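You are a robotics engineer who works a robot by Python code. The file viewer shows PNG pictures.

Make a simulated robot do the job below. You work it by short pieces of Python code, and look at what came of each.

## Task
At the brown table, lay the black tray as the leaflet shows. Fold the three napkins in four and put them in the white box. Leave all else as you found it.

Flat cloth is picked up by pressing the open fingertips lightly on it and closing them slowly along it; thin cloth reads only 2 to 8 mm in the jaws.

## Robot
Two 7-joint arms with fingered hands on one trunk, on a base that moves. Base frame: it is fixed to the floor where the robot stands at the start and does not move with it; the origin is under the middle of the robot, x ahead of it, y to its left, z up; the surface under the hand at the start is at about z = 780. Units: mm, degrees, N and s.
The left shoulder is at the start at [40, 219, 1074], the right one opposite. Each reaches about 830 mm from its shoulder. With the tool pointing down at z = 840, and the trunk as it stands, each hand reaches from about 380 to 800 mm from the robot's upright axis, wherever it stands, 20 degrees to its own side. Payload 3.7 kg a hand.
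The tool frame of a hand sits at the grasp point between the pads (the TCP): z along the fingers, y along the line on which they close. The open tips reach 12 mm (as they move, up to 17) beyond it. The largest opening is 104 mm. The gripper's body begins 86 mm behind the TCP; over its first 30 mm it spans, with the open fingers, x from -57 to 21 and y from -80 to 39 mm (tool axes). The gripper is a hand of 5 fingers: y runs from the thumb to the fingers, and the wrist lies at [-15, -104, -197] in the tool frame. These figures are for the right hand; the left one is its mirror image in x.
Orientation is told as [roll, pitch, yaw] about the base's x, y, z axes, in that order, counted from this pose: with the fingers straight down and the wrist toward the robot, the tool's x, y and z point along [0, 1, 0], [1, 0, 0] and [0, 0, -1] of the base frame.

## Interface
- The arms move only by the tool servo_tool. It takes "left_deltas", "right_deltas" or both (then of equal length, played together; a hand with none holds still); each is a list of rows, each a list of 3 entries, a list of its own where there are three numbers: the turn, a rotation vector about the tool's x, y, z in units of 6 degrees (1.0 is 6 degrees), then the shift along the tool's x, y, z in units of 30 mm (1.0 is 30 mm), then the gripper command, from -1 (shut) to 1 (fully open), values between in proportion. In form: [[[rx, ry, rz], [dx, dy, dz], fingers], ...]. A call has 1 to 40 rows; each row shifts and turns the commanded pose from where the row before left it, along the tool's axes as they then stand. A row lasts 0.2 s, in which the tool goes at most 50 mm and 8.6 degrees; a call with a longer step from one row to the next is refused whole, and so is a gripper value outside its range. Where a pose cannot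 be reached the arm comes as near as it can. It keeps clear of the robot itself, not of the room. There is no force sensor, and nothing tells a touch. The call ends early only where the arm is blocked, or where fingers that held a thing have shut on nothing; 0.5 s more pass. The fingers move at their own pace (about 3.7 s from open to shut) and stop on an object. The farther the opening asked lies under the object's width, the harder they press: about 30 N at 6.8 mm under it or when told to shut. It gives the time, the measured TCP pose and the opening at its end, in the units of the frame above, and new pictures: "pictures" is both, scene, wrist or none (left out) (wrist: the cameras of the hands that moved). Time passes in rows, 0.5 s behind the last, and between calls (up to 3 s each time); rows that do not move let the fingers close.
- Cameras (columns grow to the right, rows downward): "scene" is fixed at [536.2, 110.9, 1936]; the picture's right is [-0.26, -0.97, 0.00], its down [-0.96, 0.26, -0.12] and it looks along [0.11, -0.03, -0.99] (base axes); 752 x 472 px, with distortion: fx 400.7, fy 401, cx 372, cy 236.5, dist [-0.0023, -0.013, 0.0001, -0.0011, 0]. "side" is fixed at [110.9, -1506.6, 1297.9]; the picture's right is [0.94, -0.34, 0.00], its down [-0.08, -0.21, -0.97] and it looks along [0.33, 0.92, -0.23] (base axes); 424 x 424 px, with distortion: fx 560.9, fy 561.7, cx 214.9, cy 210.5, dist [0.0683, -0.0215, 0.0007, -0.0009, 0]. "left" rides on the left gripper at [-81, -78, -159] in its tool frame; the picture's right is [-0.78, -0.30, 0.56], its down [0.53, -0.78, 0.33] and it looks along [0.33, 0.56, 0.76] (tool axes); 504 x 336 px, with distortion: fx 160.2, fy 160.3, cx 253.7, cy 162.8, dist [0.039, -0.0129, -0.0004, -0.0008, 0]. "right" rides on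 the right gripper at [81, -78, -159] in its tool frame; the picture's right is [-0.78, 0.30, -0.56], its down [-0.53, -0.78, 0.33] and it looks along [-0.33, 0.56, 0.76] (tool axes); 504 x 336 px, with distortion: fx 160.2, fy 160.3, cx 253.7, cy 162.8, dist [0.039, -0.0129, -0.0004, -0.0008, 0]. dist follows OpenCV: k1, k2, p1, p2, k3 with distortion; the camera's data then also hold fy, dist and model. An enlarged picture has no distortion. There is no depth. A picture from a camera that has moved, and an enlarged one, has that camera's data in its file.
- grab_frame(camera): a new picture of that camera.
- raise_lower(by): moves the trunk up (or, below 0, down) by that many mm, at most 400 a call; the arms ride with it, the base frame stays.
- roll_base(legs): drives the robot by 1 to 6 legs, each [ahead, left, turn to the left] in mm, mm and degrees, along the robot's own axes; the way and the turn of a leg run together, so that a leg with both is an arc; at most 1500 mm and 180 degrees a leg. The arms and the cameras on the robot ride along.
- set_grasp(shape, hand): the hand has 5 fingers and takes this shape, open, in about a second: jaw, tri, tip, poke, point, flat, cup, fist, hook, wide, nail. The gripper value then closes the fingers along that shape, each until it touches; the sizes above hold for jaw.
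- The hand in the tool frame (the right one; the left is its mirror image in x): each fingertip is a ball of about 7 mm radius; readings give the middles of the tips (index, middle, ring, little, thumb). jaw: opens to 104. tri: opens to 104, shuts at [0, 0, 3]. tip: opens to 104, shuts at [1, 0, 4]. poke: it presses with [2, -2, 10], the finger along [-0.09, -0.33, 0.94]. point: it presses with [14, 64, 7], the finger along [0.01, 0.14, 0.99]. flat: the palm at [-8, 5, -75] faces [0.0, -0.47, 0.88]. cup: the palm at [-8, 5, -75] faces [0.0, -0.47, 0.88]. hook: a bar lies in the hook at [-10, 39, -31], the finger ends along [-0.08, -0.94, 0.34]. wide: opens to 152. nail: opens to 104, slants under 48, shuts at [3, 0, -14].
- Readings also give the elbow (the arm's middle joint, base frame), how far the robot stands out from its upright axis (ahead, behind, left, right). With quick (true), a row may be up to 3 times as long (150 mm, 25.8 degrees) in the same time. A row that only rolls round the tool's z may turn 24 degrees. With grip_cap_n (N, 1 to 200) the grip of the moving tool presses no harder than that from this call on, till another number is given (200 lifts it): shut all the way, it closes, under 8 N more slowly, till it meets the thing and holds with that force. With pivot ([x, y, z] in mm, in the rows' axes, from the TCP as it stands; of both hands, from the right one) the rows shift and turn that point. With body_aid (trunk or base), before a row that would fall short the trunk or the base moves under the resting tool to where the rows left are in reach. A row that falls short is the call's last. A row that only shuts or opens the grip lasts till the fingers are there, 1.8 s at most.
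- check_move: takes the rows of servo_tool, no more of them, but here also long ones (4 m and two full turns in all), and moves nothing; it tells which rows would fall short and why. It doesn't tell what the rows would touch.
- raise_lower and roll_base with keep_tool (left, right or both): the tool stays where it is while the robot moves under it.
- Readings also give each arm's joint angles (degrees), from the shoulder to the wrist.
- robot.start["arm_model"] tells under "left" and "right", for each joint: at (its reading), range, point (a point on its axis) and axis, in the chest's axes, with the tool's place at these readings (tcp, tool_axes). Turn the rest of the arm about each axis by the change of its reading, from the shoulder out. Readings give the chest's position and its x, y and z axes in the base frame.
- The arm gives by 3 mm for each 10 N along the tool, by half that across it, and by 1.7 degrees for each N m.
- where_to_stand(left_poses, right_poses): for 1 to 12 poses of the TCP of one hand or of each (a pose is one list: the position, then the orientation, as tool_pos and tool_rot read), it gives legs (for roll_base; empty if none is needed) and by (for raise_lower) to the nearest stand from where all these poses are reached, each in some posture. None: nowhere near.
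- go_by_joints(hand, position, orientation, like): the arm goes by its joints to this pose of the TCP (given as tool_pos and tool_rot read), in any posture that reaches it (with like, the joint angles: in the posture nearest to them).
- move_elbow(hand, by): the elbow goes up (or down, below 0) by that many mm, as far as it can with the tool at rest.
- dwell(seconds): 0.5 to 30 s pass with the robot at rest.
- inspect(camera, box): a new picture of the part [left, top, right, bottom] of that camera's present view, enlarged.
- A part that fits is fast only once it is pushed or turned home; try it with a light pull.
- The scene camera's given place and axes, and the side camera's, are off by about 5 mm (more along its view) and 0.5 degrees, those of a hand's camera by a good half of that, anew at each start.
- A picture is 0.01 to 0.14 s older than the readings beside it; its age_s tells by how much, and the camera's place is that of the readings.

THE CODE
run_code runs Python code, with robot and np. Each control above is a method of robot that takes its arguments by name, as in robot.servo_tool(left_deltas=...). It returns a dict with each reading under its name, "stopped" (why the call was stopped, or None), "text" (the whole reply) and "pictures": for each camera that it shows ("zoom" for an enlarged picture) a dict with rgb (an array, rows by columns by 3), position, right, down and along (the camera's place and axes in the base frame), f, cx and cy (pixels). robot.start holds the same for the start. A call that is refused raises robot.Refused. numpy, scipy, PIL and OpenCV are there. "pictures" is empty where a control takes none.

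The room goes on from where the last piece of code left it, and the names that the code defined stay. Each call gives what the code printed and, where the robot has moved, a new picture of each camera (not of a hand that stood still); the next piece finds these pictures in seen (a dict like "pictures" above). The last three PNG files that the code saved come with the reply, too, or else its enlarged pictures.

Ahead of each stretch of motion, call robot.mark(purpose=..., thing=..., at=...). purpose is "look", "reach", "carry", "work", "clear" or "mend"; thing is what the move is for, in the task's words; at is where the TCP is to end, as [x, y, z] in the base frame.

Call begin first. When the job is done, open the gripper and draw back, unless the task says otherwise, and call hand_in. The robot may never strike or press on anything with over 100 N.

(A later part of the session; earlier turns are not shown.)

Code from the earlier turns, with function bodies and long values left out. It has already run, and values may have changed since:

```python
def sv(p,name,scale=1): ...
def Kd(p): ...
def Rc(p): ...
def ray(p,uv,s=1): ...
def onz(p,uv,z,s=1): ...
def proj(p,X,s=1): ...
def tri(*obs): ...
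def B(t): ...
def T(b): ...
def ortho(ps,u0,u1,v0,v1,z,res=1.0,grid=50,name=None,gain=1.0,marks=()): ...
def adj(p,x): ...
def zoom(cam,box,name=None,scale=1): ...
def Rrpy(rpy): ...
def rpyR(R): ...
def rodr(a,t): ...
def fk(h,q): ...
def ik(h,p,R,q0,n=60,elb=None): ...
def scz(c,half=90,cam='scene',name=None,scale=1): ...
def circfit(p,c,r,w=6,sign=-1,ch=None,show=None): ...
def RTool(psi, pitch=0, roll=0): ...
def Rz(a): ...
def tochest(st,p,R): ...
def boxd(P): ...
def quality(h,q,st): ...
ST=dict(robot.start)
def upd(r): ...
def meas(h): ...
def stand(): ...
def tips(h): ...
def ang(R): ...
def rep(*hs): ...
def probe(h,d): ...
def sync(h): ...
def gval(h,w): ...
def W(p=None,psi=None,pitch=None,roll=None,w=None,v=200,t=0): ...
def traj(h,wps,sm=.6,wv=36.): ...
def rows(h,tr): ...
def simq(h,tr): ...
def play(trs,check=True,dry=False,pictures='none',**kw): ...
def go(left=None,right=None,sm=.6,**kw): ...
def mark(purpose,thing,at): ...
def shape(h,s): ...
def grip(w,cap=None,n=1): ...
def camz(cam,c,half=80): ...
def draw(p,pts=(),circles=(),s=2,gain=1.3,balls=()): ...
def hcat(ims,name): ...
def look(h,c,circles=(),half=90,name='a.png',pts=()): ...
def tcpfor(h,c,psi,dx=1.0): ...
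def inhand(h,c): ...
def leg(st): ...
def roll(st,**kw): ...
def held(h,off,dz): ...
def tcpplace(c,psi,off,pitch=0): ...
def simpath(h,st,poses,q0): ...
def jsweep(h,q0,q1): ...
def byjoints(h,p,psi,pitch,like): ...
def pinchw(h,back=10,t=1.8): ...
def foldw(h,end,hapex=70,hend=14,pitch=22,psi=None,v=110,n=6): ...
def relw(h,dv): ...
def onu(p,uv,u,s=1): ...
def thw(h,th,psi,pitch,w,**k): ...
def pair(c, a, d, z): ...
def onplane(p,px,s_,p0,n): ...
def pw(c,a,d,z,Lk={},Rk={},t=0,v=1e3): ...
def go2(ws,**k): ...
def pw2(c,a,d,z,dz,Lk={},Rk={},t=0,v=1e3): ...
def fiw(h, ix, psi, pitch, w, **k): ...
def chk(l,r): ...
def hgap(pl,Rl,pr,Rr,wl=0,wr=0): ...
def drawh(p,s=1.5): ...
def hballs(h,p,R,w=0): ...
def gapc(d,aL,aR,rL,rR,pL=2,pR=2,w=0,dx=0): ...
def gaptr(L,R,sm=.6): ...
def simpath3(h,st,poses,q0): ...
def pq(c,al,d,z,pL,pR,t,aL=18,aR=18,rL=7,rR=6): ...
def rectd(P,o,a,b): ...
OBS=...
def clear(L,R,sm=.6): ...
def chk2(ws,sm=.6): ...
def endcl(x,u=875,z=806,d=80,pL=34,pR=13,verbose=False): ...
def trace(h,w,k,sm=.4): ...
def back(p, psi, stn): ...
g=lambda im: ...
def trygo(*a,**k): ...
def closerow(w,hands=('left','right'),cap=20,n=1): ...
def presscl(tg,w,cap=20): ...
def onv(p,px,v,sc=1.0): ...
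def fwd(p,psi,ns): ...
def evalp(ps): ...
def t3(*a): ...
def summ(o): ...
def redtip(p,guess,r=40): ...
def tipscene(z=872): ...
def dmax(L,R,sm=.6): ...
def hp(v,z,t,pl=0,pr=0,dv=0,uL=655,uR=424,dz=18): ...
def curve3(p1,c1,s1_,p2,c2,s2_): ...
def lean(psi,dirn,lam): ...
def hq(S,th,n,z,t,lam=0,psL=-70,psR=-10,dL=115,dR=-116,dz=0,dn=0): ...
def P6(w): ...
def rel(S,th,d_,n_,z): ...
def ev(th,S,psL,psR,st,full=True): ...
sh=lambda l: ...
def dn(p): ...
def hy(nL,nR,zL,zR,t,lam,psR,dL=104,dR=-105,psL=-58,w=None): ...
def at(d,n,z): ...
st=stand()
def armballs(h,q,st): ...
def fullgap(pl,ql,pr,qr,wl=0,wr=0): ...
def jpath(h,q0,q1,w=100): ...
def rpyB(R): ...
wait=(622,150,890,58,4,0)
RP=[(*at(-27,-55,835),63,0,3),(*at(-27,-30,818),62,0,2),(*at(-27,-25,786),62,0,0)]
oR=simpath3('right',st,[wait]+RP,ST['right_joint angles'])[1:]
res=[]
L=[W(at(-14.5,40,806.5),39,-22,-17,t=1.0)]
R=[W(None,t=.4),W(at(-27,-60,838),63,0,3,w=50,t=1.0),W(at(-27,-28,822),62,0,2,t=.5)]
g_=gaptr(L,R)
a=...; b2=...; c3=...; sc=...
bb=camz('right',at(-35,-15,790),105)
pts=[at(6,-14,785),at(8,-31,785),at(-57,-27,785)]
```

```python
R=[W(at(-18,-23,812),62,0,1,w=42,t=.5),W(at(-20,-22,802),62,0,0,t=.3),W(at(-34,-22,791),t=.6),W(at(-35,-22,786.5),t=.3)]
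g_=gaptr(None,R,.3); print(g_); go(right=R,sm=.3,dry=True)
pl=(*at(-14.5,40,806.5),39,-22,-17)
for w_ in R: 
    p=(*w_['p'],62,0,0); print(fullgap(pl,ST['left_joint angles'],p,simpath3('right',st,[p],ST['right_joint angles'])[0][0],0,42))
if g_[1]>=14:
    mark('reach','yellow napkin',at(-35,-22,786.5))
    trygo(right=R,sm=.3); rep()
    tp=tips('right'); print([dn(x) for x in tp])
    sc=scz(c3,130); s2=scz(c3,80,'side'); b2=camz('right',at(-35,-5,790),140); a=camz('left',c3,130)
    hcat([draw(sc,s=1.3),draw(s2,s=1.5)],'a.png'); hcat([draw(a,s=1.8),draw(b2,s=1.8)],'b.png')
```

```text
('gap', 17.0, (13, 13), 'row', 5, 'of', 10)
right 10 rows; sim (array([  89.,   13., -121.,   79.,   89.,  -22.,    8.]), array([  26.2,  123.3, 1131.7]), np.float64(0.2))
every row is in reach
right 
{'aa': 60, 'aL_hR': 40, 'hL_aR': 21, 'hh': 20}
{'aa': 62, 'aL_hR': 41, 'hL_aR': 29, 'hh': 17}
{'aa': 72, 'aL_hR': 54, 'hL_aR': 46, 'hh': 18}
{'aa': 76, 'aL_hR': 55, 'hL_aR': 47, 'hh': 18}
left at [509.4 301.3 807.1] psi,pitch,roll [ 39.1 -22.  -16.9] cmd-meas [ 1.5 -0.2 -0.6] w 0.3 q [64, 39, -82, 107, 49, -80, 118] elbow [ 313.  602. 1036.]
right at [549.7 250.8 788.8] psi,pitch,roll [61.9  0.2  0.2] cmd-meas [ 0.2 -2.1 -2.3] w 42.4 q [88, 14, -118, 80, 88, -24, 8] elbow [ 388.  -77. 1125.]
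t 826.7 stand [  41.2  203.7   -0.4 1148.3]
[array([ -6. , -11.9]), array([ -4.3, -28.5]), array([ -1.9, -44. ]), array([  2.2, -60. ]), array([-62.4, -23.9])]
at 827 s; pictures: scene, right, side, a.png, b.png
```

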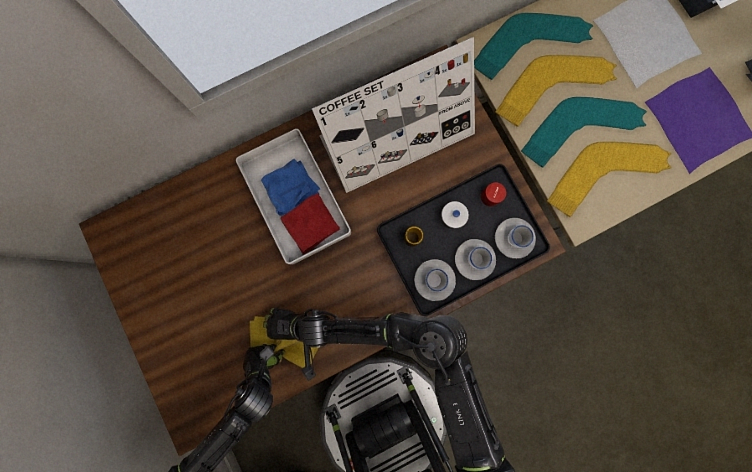

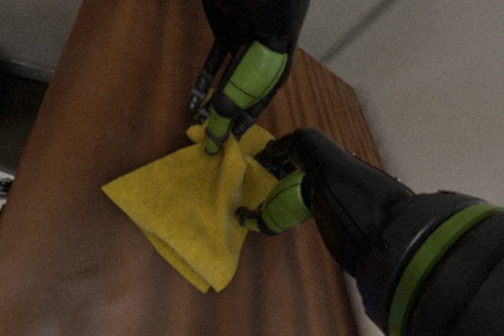

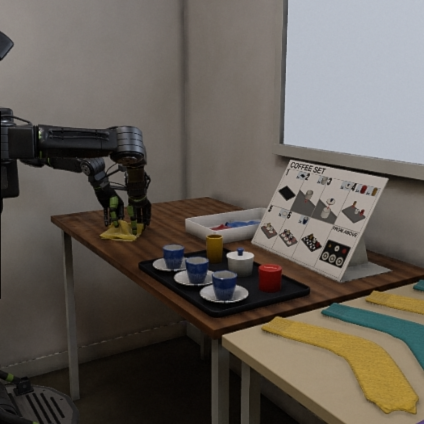

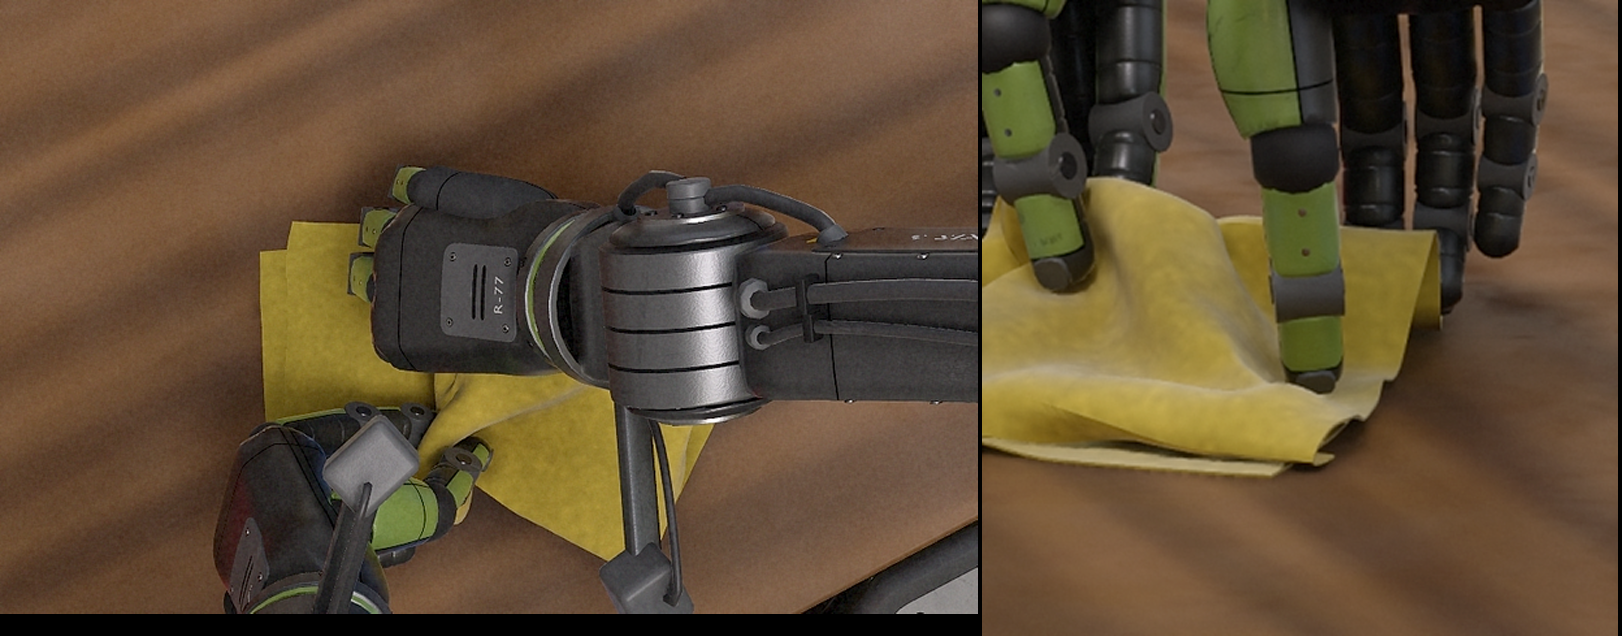

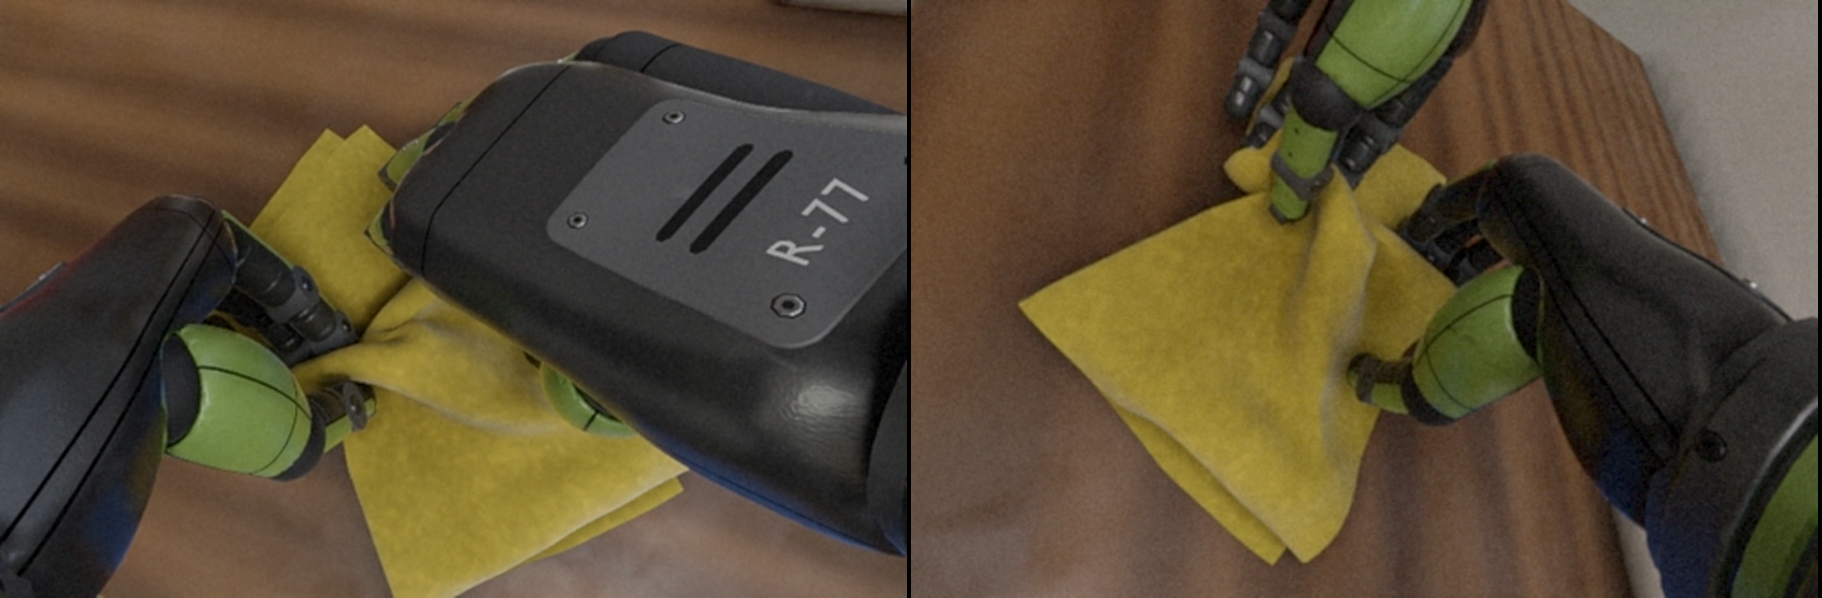

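```python
for nm,px,z in (('upR',(1302-911,561),785),('lowA',(1274-911,563),782),('edge',(1378-911,412),785),('edge2',(1358-911,470),792),('thumb',(1366-911,380),791),('foldR',(1019-911,303),785)):
    print(nm,dn(T(onz(b2,px,z,1.8))))
bb=camz('right',at(-80,-25,788),60); s4=scz(at(-65,-30,790),45,'side')
hcat([draw(bb,s=2,gain=1.5),draw(s4,s=1.7)],'a.png')
```

```text
upR [-128.2  -33. ]
lowA [-132.3  -25. ]
edge [-71.1 -37.4]
edge2 [-95.7 -35.6]
thumb [-64.7 -22.9]
foldR [-104.9   90.6]
at 827 s; pictures: a.png
```

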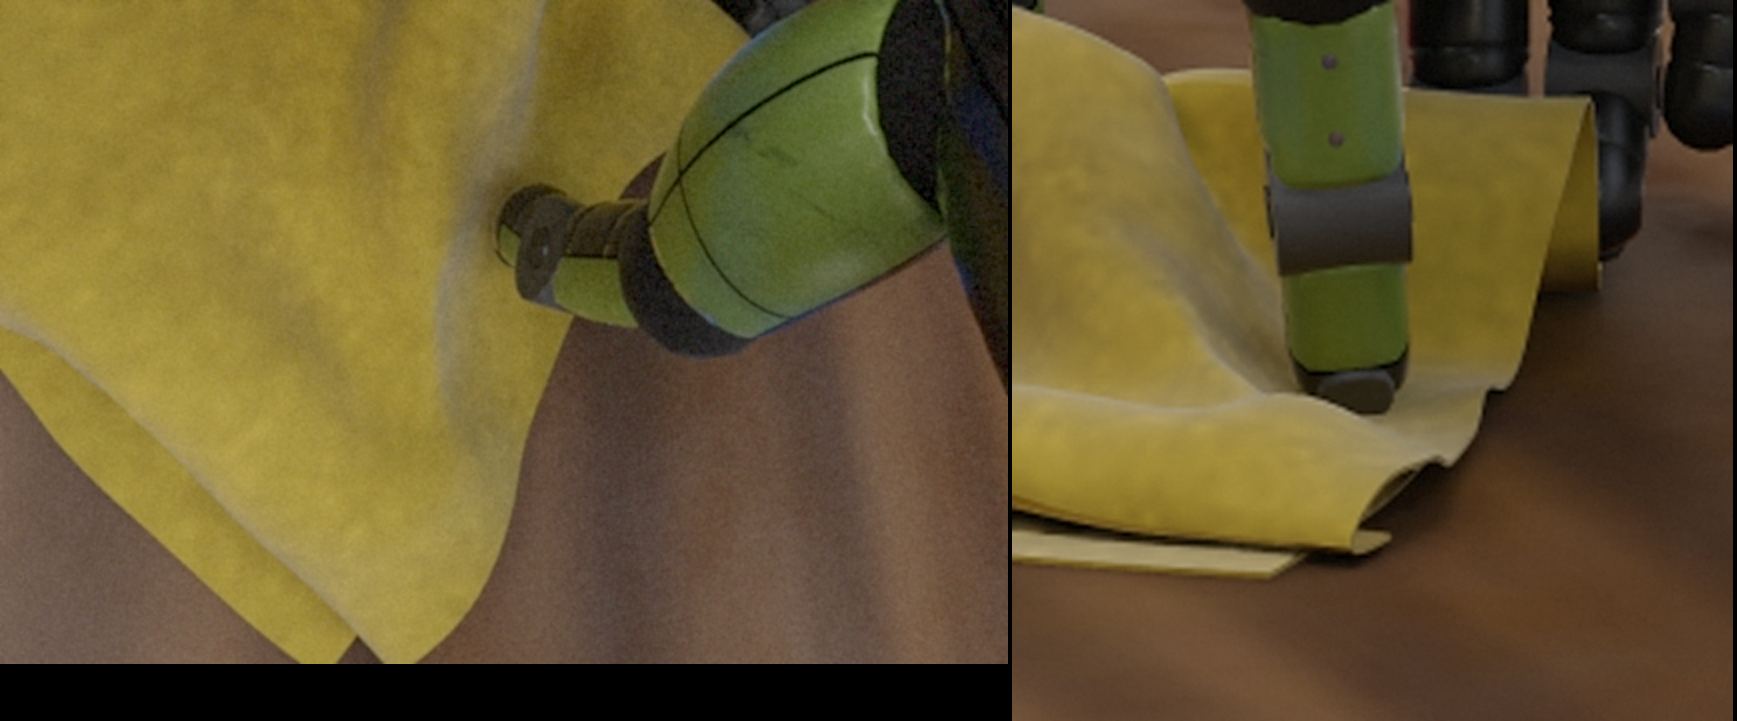

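```python
mark('work','yellow napkin',at(-35,-20,785.3))
presscl({'right':(at(-35,-20.5,785.3),62,0,0)},0,cap=16); rep()
sc=scz(c3,130); s2=scz(c3,80,'side'); b2=camz('right',at(-35,-5,790),140); a=camz('left',c3,130)
hcat([draw(sc,s=1.3),draw(s2,s=1.5)],'a.png'); hcat([draw(a,s=1.8),draw(b2,s=1.8)],'b.png')
```

```text
left at [509.1 300.7 807.2] psi,pitch,roll [ 39.1 -22.  -16.9] cmd-meas [ 1.8  0.4 -0.7] w 0.3 q [64, 38, -82, 107, 49, -80, 118] elbow [ 314.  602. 1036.]
right at [549.6 251.  789.4] psi,pitch,roll [61.9  0.2  0.2] cmd-meas [-0.8 -1.5 -4.1] w 0.0 q [88, 14, -118, 80, 87, -25, 8] elbow [ 388.  -77. 1126.]
t 829.3 stand [  41.3  203.7   -0.4 1148.2]
at 829 s; pictures: scene, right, side, a.png, b.png
```

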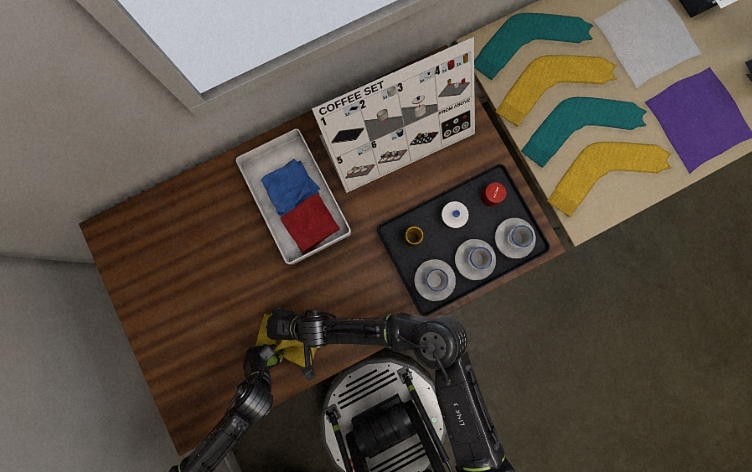

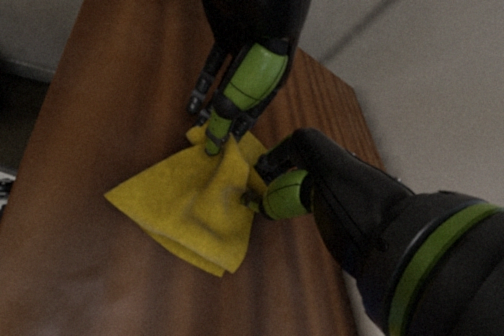

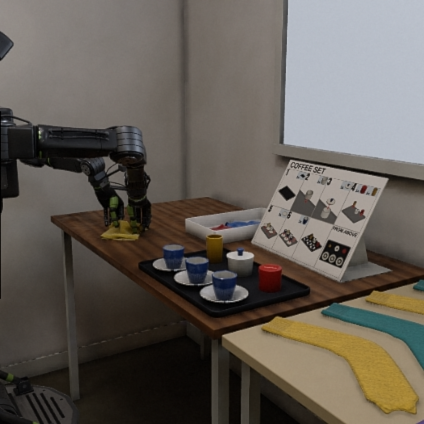

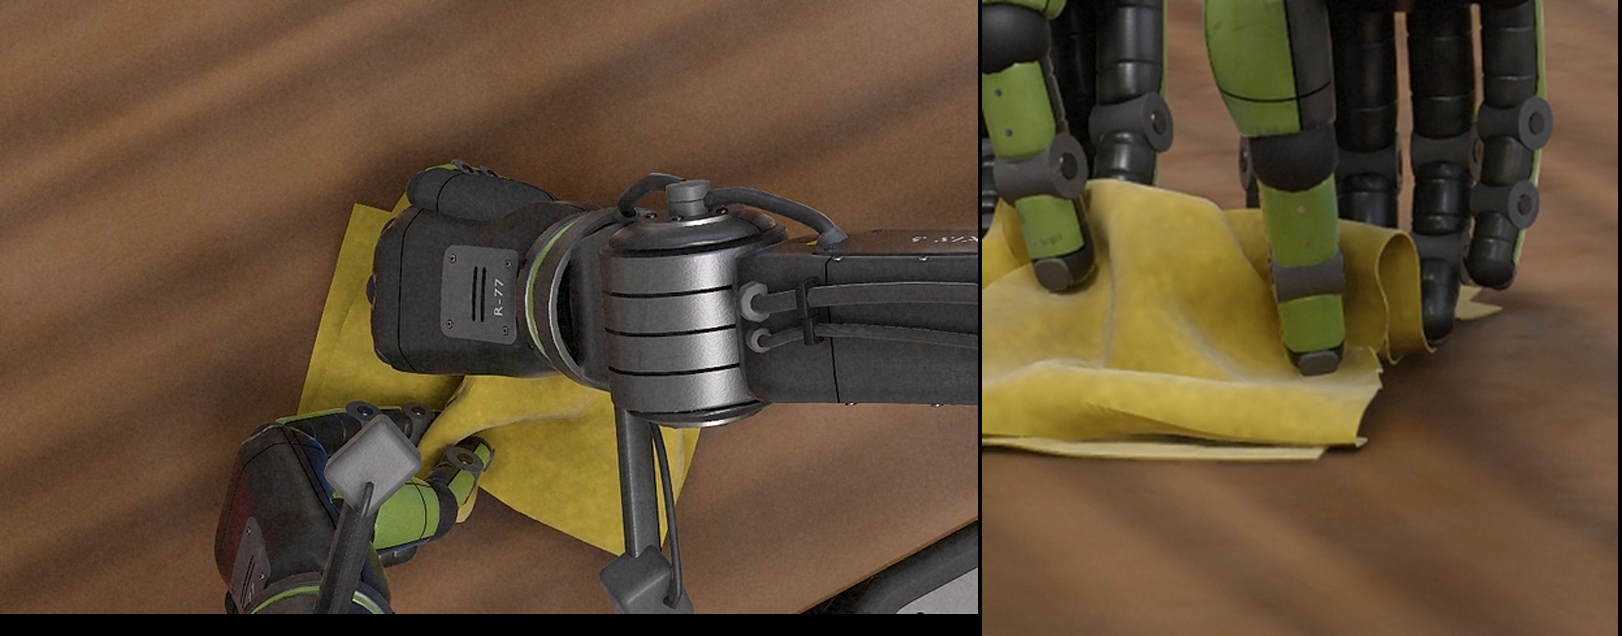

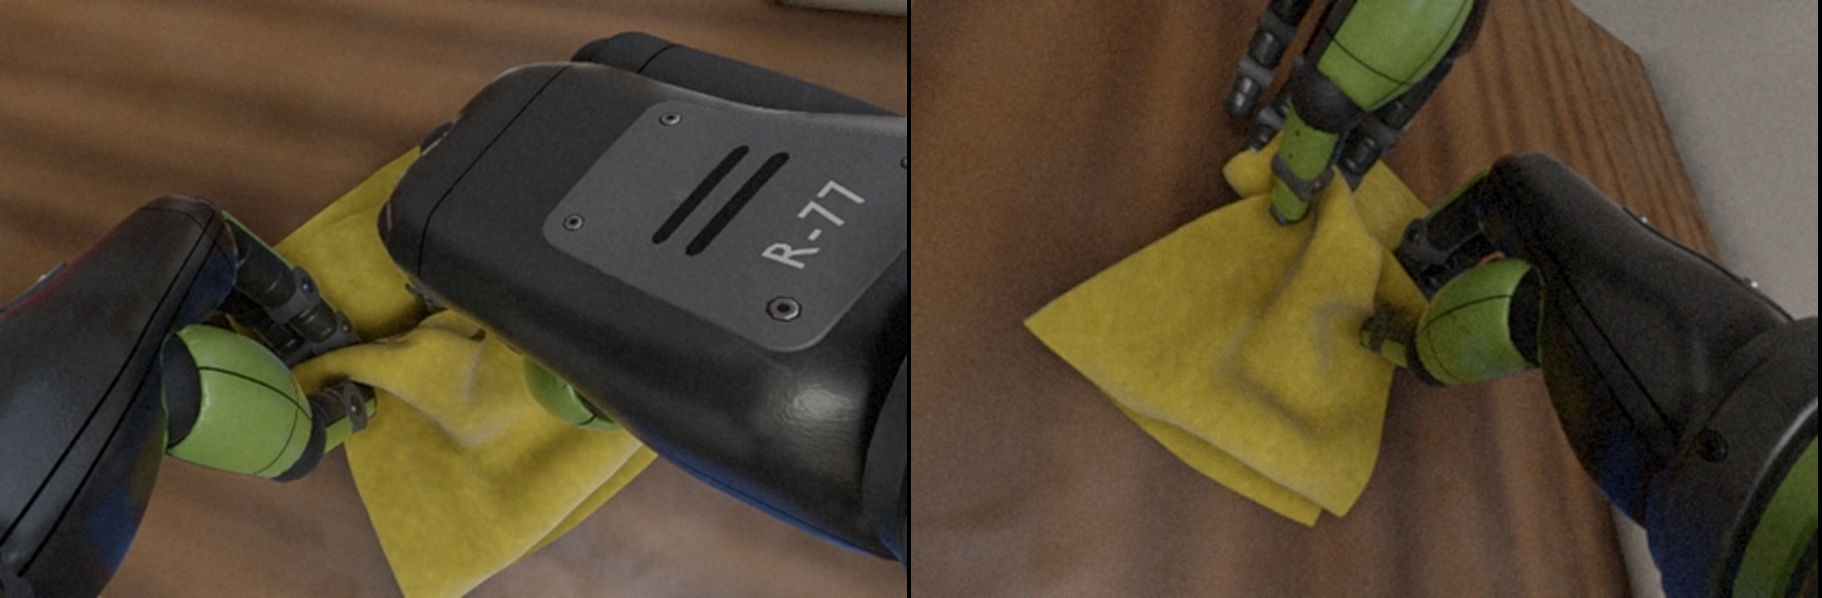

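```python
L=[W(at(-17,41,830),40,-21,-15,t=.6),W(at(-22,42,918),41,-17,-9,t=1.0)]
R=[W(at(-31,-26,812),64,3,3,t=.6),W(at(-25,-30,903),68,8,8,t=1.0)]
g_=gaptr(L,R); print(g_,dmax(L,R)); go(left=L,right=R,dry=True)
oL=simpath3('left',st,[P6(w) for w in L],ST['left_joint angles']); oR=simpath3('right',st,[P6(w) for w in R],ST['right_joint angles'])
gs=[fullgap(P6(l),a_[0],P6(r_),b_[0]) for l,r_,a_,b_ in zip(L,R,oL,oR)]; print(gs)
if g_[1]>=15 and min(min(x.values()) for x in gs)>=15:
    mark('work','yellow napkin',L[-1]['p'])
    trygo(left=L,right=R); rep()
    c4=at(-23,5,870); sc=scz(c4,130); s2=scz(c4,100,'side'); b2=camz('right',c4,120); a=camz('left',c4,120)
    hcat([draw(sc,s=1.3),draw(s2,s=1.5)],'a.png'); hcat([draw(a,s=1.8),draw(b2,s=1.8)],'b.png')
```

```text
('gap', 21.7, (11, 13), 'row', 0, 'of', 11) [67, 68, 69, 70, 71, 71, 72, 73, 73, 73, 74]
left 11 rows; sim (array([  77.,   34.,  -78.,  111.,   60., -100.,  117.]), array([  14.9,  153.1, 1037.1]), np.float64(0.2))
right 11 rows; sim (array([ 88.,  21., -99.,  79., 113., -38., -21.]), array([  29.2,  126.7, 1120.6]), np.float64(0.2))
every row is in reach
left 
[{'aa': 84, 'aL_hR': 62, 'hL_aR': 53, 'hh': 28}, {'aa': 84, 'aL_hR': 65, 'hL_aR': 42, 'hh': 31}]
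left at [504.5 295.2 918.8] psi,pitch,roll [ 41.3 -17.2  -9. ] cmd-meas [ 0.5  0.9 -0.8] w 0.3 q [76, 33, -77, 110, 60, -101, 117] elbow [ 349.  576. 1092.]
right at [560.1 254.  902.8] psi,pitch,roll [68.1  7.9  8. ] cmd-meas [ 2.1 -1.7  0.2] w 0.0 q [87, 22, -98, 79, 111, -38, -20] elbow [ 377. -116. 1133.]
t 832.0 stand [  41.2  203.7   -0.4 1151.2]
at 833 s; pictures: scene, right, left, side, a.png, b.png
```

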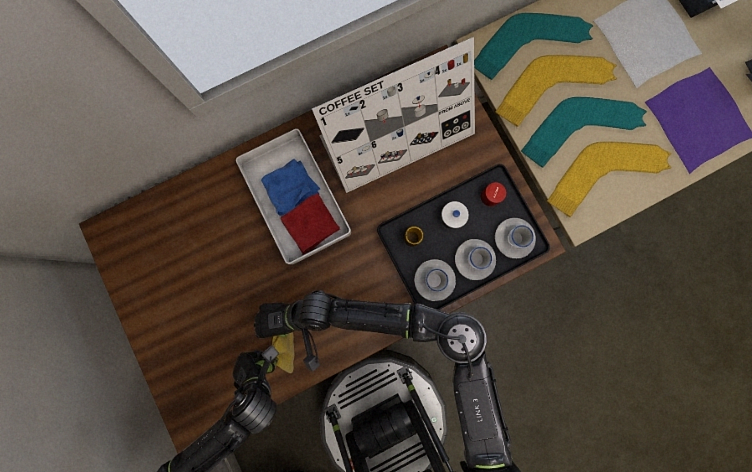

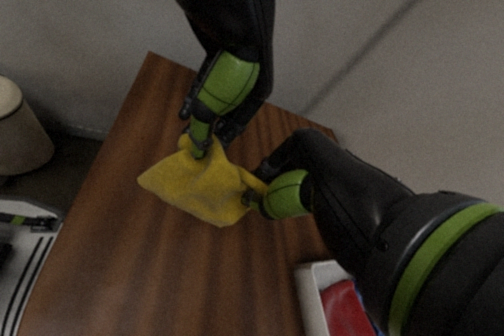

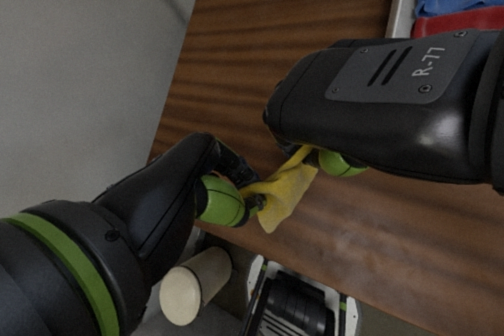

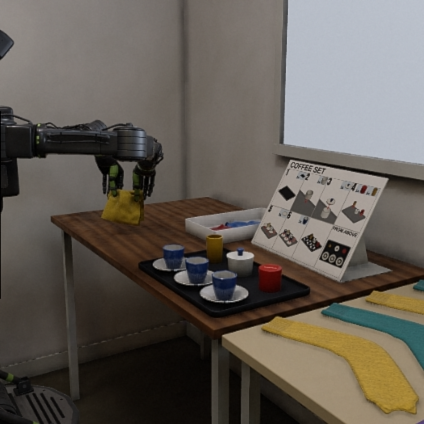

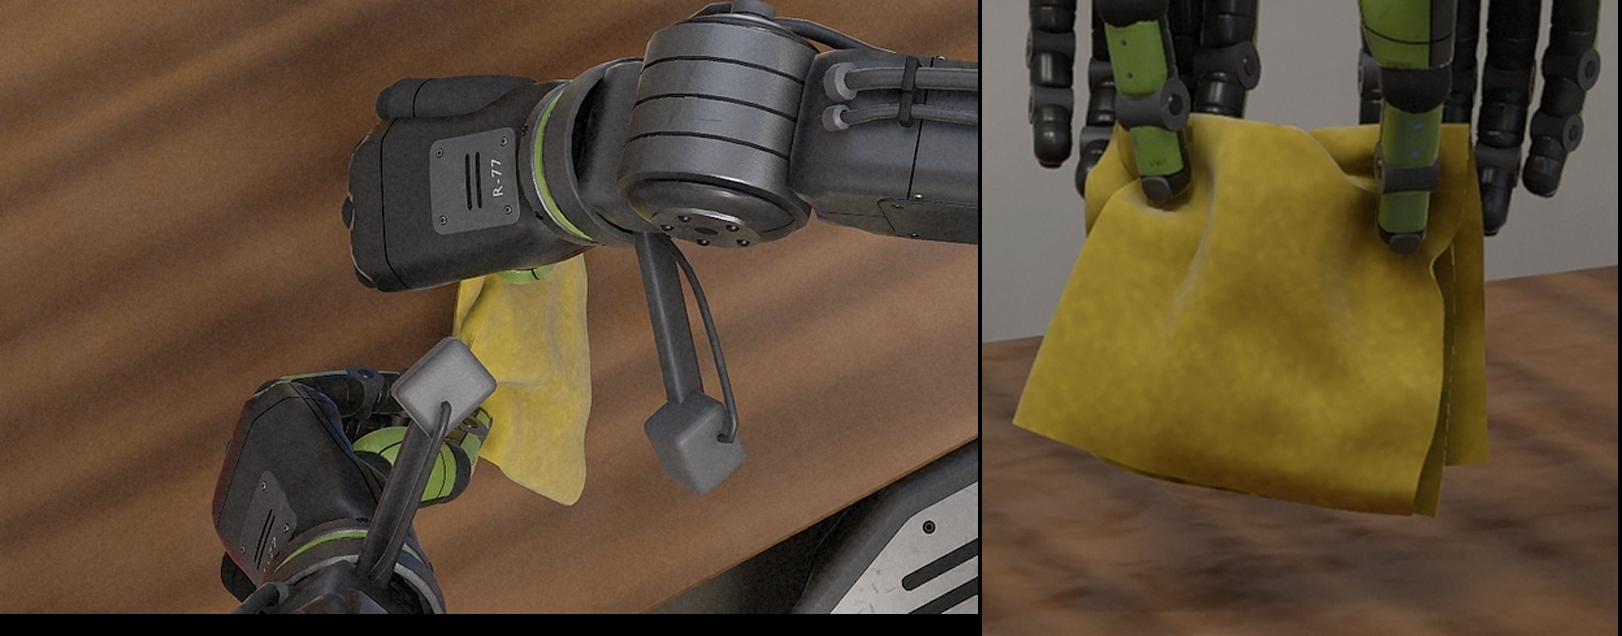

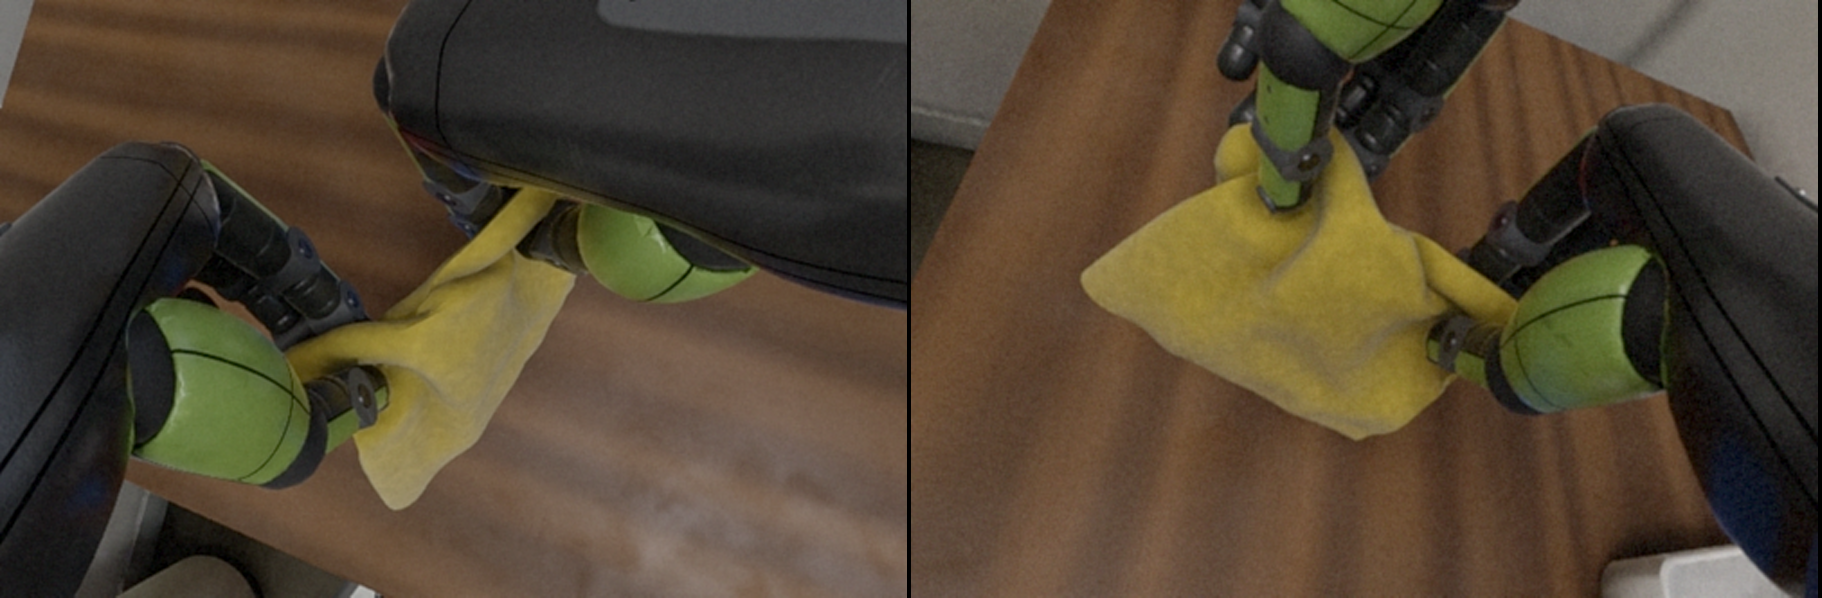

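```python
def d3(r): return dn(r[0]),r[0][2],r[1]
print('nearL',d3(t3((s2,(1015-982,423),1.5),(b2,(1082-911,280),1.8),(sc,(572,503),1.3))))
print('nearR',d3(t3((s2,(1415-982,512),1.5),(b2,(1358-911,438),1.8))))
for nm,px,v in (('farR',(1488-982,463),255),('loopR',(1468-982,125),250),('loopL',(1200-982,116),290)): p=onv(s2,px,v,1.5); print(nm,dn(p),p[2])
s5=scz(at(-28,-35,850),60,'side'); bx=scz((875,75,800),150)
hcat([draw(s5,s=1.6),draw(bx,s=1.4)],'a.png')
print(OBS)
```

```text
nearL (array([-69.3,  85.7]), np.float64(846.0), [0.8, 2.8, 2.5])
nearR (array([-44.9, -33.3]), np.float64(813.2), [0.6, 0.6])
farR [ -7.4 -50.4] 819.8954363316473
loopR [-14.9 -48.5] 930.6654934738744
loopL [-23.8  34. ] 934.2741160059768
{'leaflet': ((820, -63, 780), (156, -4, 268), (0, -430, 0)), 'boxR': ((707, -22, 780), (337, 0, 0), (0, 0, 55)), 'boxL': ((707, 172, 780), (337, 0, 0), (0, 0, 55)), 'boxN': ((708, -22, 780), (0, 194, 0), (0, 0, 55)), 'boxF': ((1043, -22, 780), (0, 194, 0), (0, 0, 55)), 'wall': ((1105, -600, 700), (0, 1500, 0), (0, 0, 900)), 'lwall': ((-500, 900, 0), (1700, 0, 0), (0, 0, 2000))}
at 833 s; pictures: a.png
```

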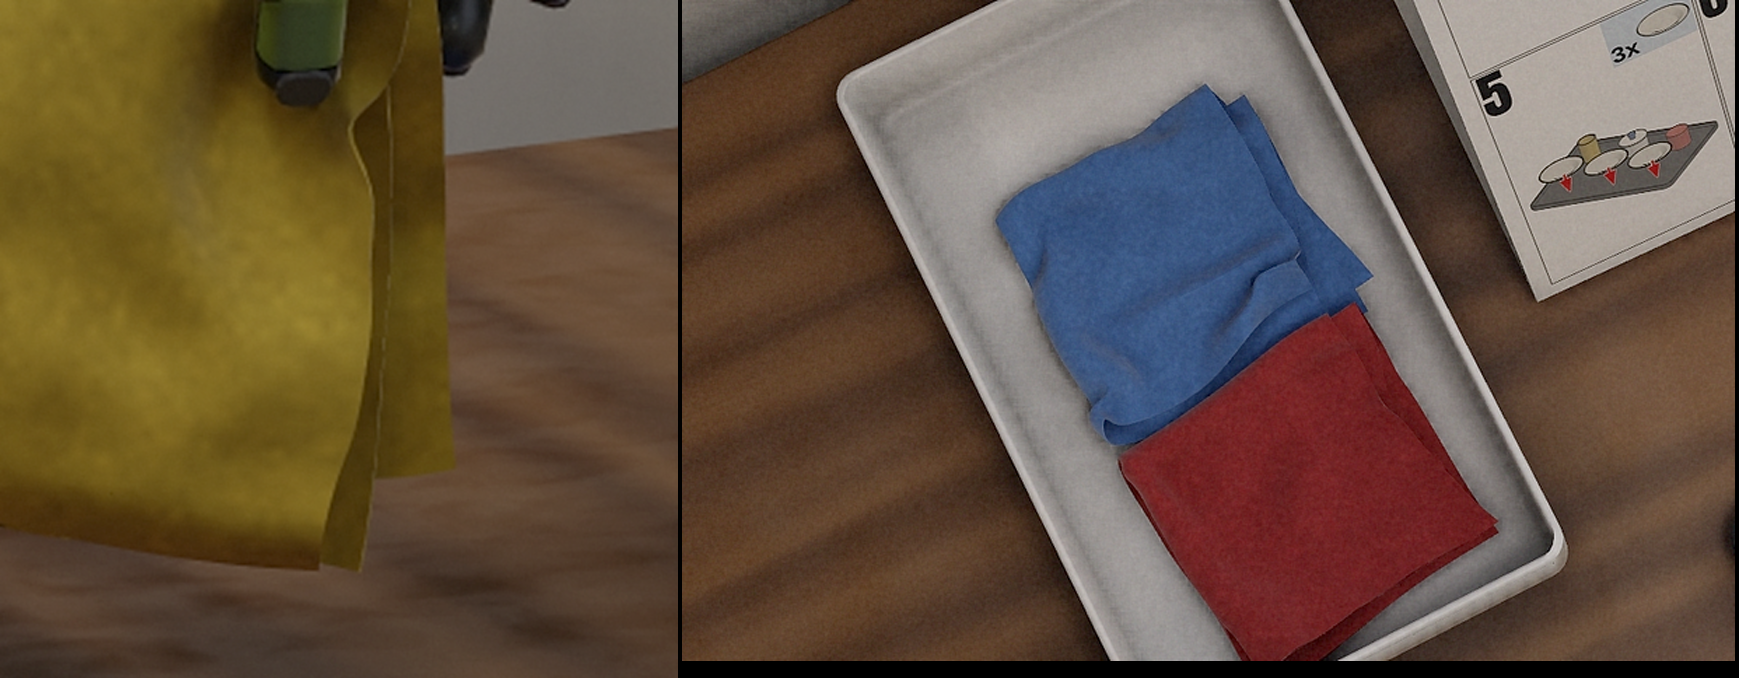

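```python
A=dict(aL=13,aR=13,rL=7,rR=8); ns=(205,97,0); cb=back((648,68,0),0,ns)[0]; print(cb)
ws=[pq((512,228),118,69,914,-17,8,1.2,**A),pq(cb[:2],88,69,912,-17,8,1.2,**A)]
L=[w[0] for w in ws]; R=[w[1] for w in ws]
g_=gaptr(L,R); print(g_,dmax(L,R),clear(L,R)); go2(ws,dry=True)
oL=simpath3('left',st,[P6(w) for w in L],ST['left_joint angles']); oR=simpath3('right',st,[P6(w) for w in R],ST['right_joint angles'])
gs=[fullgap(P6(l),a_[0],P6(r_),b_[0]) for l,r_,a_,b_ in zip(L,R,oL,oR)]; print(gs,oR)
evalp([((718,68),88,69,893,-17,8,1,A),((756,68),88,69,868,-17,8,1,A),((788,68),88,69,848,-17,8,1,A),((803,68),89,69,833,-18,6,1,A),((812,68),89,69,818,-20,2,1,A),((820,68),89,71,826,-17,3,1,A,42),((828,69),89,71,838,-17,3,1,A,42),((828,74),89,78,885,-17,3,1,A,42)])
```

```text
[484.  171.6   0. ]
('gap', 24.8, (13, 13), 'row', 9, 'of', 15) [73, 72, 71, 70, 69, 69, 69, 68, 68, 67, 67, 68, 68, 69, 69] {}
left 15 rows; sim (array([ 78.,  25., -80., 104.,  66., -83.,  66.]), array([  14.7,  139.7, 1091.3]), np.float64(0.3))
right 15 rows; sim (array([  93.,   41., -108.,  128.,   35.,  -64.,   95.]), array([  16.3,  139.1, 1132.6]), np.float64(0.2))
every row is in reach
left 
[{'aa': 77, 'aL_hR': 57, 'hL_aR': 30, 'hh': 27}, {'aa': 78, 'aL_hR': 55, 'hL_aR': 33, 'hh': 27}] [([101, 32, -116, 107, 61, -29, 56], [31, 155], [352, -172, 1194], 0.3), ([94, 41, -109, 128, 35, -64, 96], [16, 168], [330, -211, 1160], 0.0)]
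((718, 68), 88, 69, 893, -17, 8) 25.9 {}
((756, 68), 88, 69, 868, -17, 8) 25.9 {'r:boxR': 35, 'r:boxN': 37}
((788, 68), 88, 69, 848, -17, 8) 25.9 {'l:boxL': 27, 'r:boxR': 17}
((803, 68), 89, 69, 833, -18, 6) 25.3 {'l:boxL': 23, 'r:boxR': 8}
((812, 68), 89, 69, 818, -20, 2) 24.1 {'l:boxL': 22, 'r:boxR': 6}
((820, 68), 89, 71, 826, -17, 3) 26.0 {'l:boxL': 24, 'r:boxR': 10}
((828, 69), 89, 71, 838, -17, 3) 26.0 {'l:boxL': 25, 'r:boxR': 14}
((828, 74), 89, 78, 885, -17, 3) 30.2 {}
at 833 s; pictures: scene, side
```

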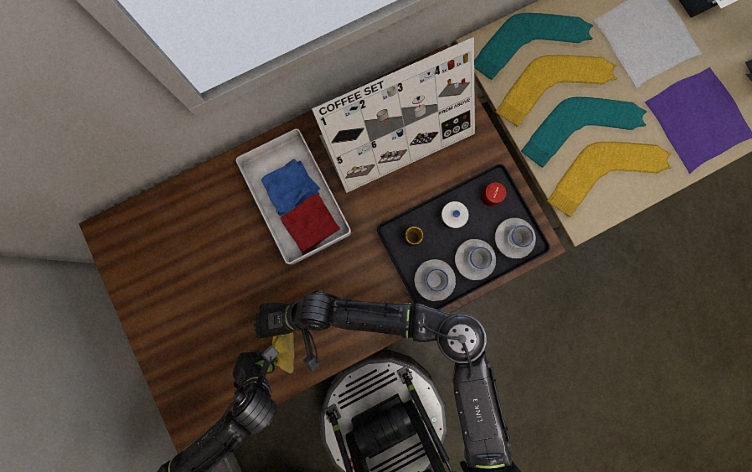

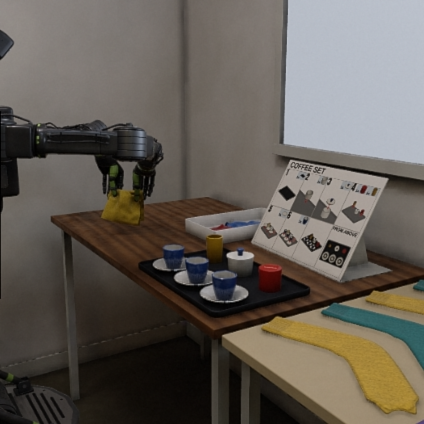

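```python
cb=back((648,75,0),0,ns)[0]
ws=[pq((512,230),118,69,914,-17,8,1.2,**A),pq(cb[:2],88,69,912,-17,8,1.2,**A)]
mark('carry','yellow napkin',(812,110,820))
trygo(left=[w[0] for w in ws],right=[w[1] for w in ws]); rep()
if np.linalg.norm(meas('left')[0]-ws[-1][0]['p'])<6 and np.linalg.norm(meas('right')[0]-ws[-1][1]['p'])<6:
    r=roll(ns); print(r.get('stopped')); rep()
c4=(648,78,865); sc=scz((700,75,850),170); s2=scz(c4,100,'side'); b2=camz('right',c4,130); a=camz('left',c4,130)
hcat([draw(sc,s=1.3),draw(s2,s=1.5)],'a.png'); hcat([draw(a,s=1.8),draw(b2,s=1.8)],'b.png')
```

```text
left at [484.3 213.  915. ] psi,pitch,roll [-14.8 -17.2  -7.2] cmd-meas [0.9 0.1 0. ] w 0.3 q [79, 26, -79, 104, 66, -83, 66] elbow [ 368.  542. 1095.]
right at [482.7 144.9 908.2] psi,pitch,roll [11.3  7.9  8.1] cmd-meas [ 0.1 -0.7 -0.2] w 0.0 q [94, 40, -108, 128, 36, -65, 96] elbow [ 332. -205. 1160.]
t 837.0 stand [  41.2  203.7   -0.4 1147.9]
None
left at [648.2 108.9 915.2] psi,pitch,roll [-15.  -17.2  -7.2] cmd-meas [ 0.4 -0.7  0.3] w 0.3 q [79, 26, -79, 104, 67, -83, 65] elbow [ 530.  437. 1095.]
right at [646.8  40.6 907.9] psi,pitch,roll [11.1  8.   8.1] cmd-meas [ 0.6 -0.4  0.2] w 0.0 q [94, 39, -108, 128, 35, -65, 96] elbow [ 499. -309. 1159.]
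t 839.3 stand [ 201.1   99.3    0.1 1148. ]
at 840 s; pictures: scene, right, left, side, a.png, b.png
```

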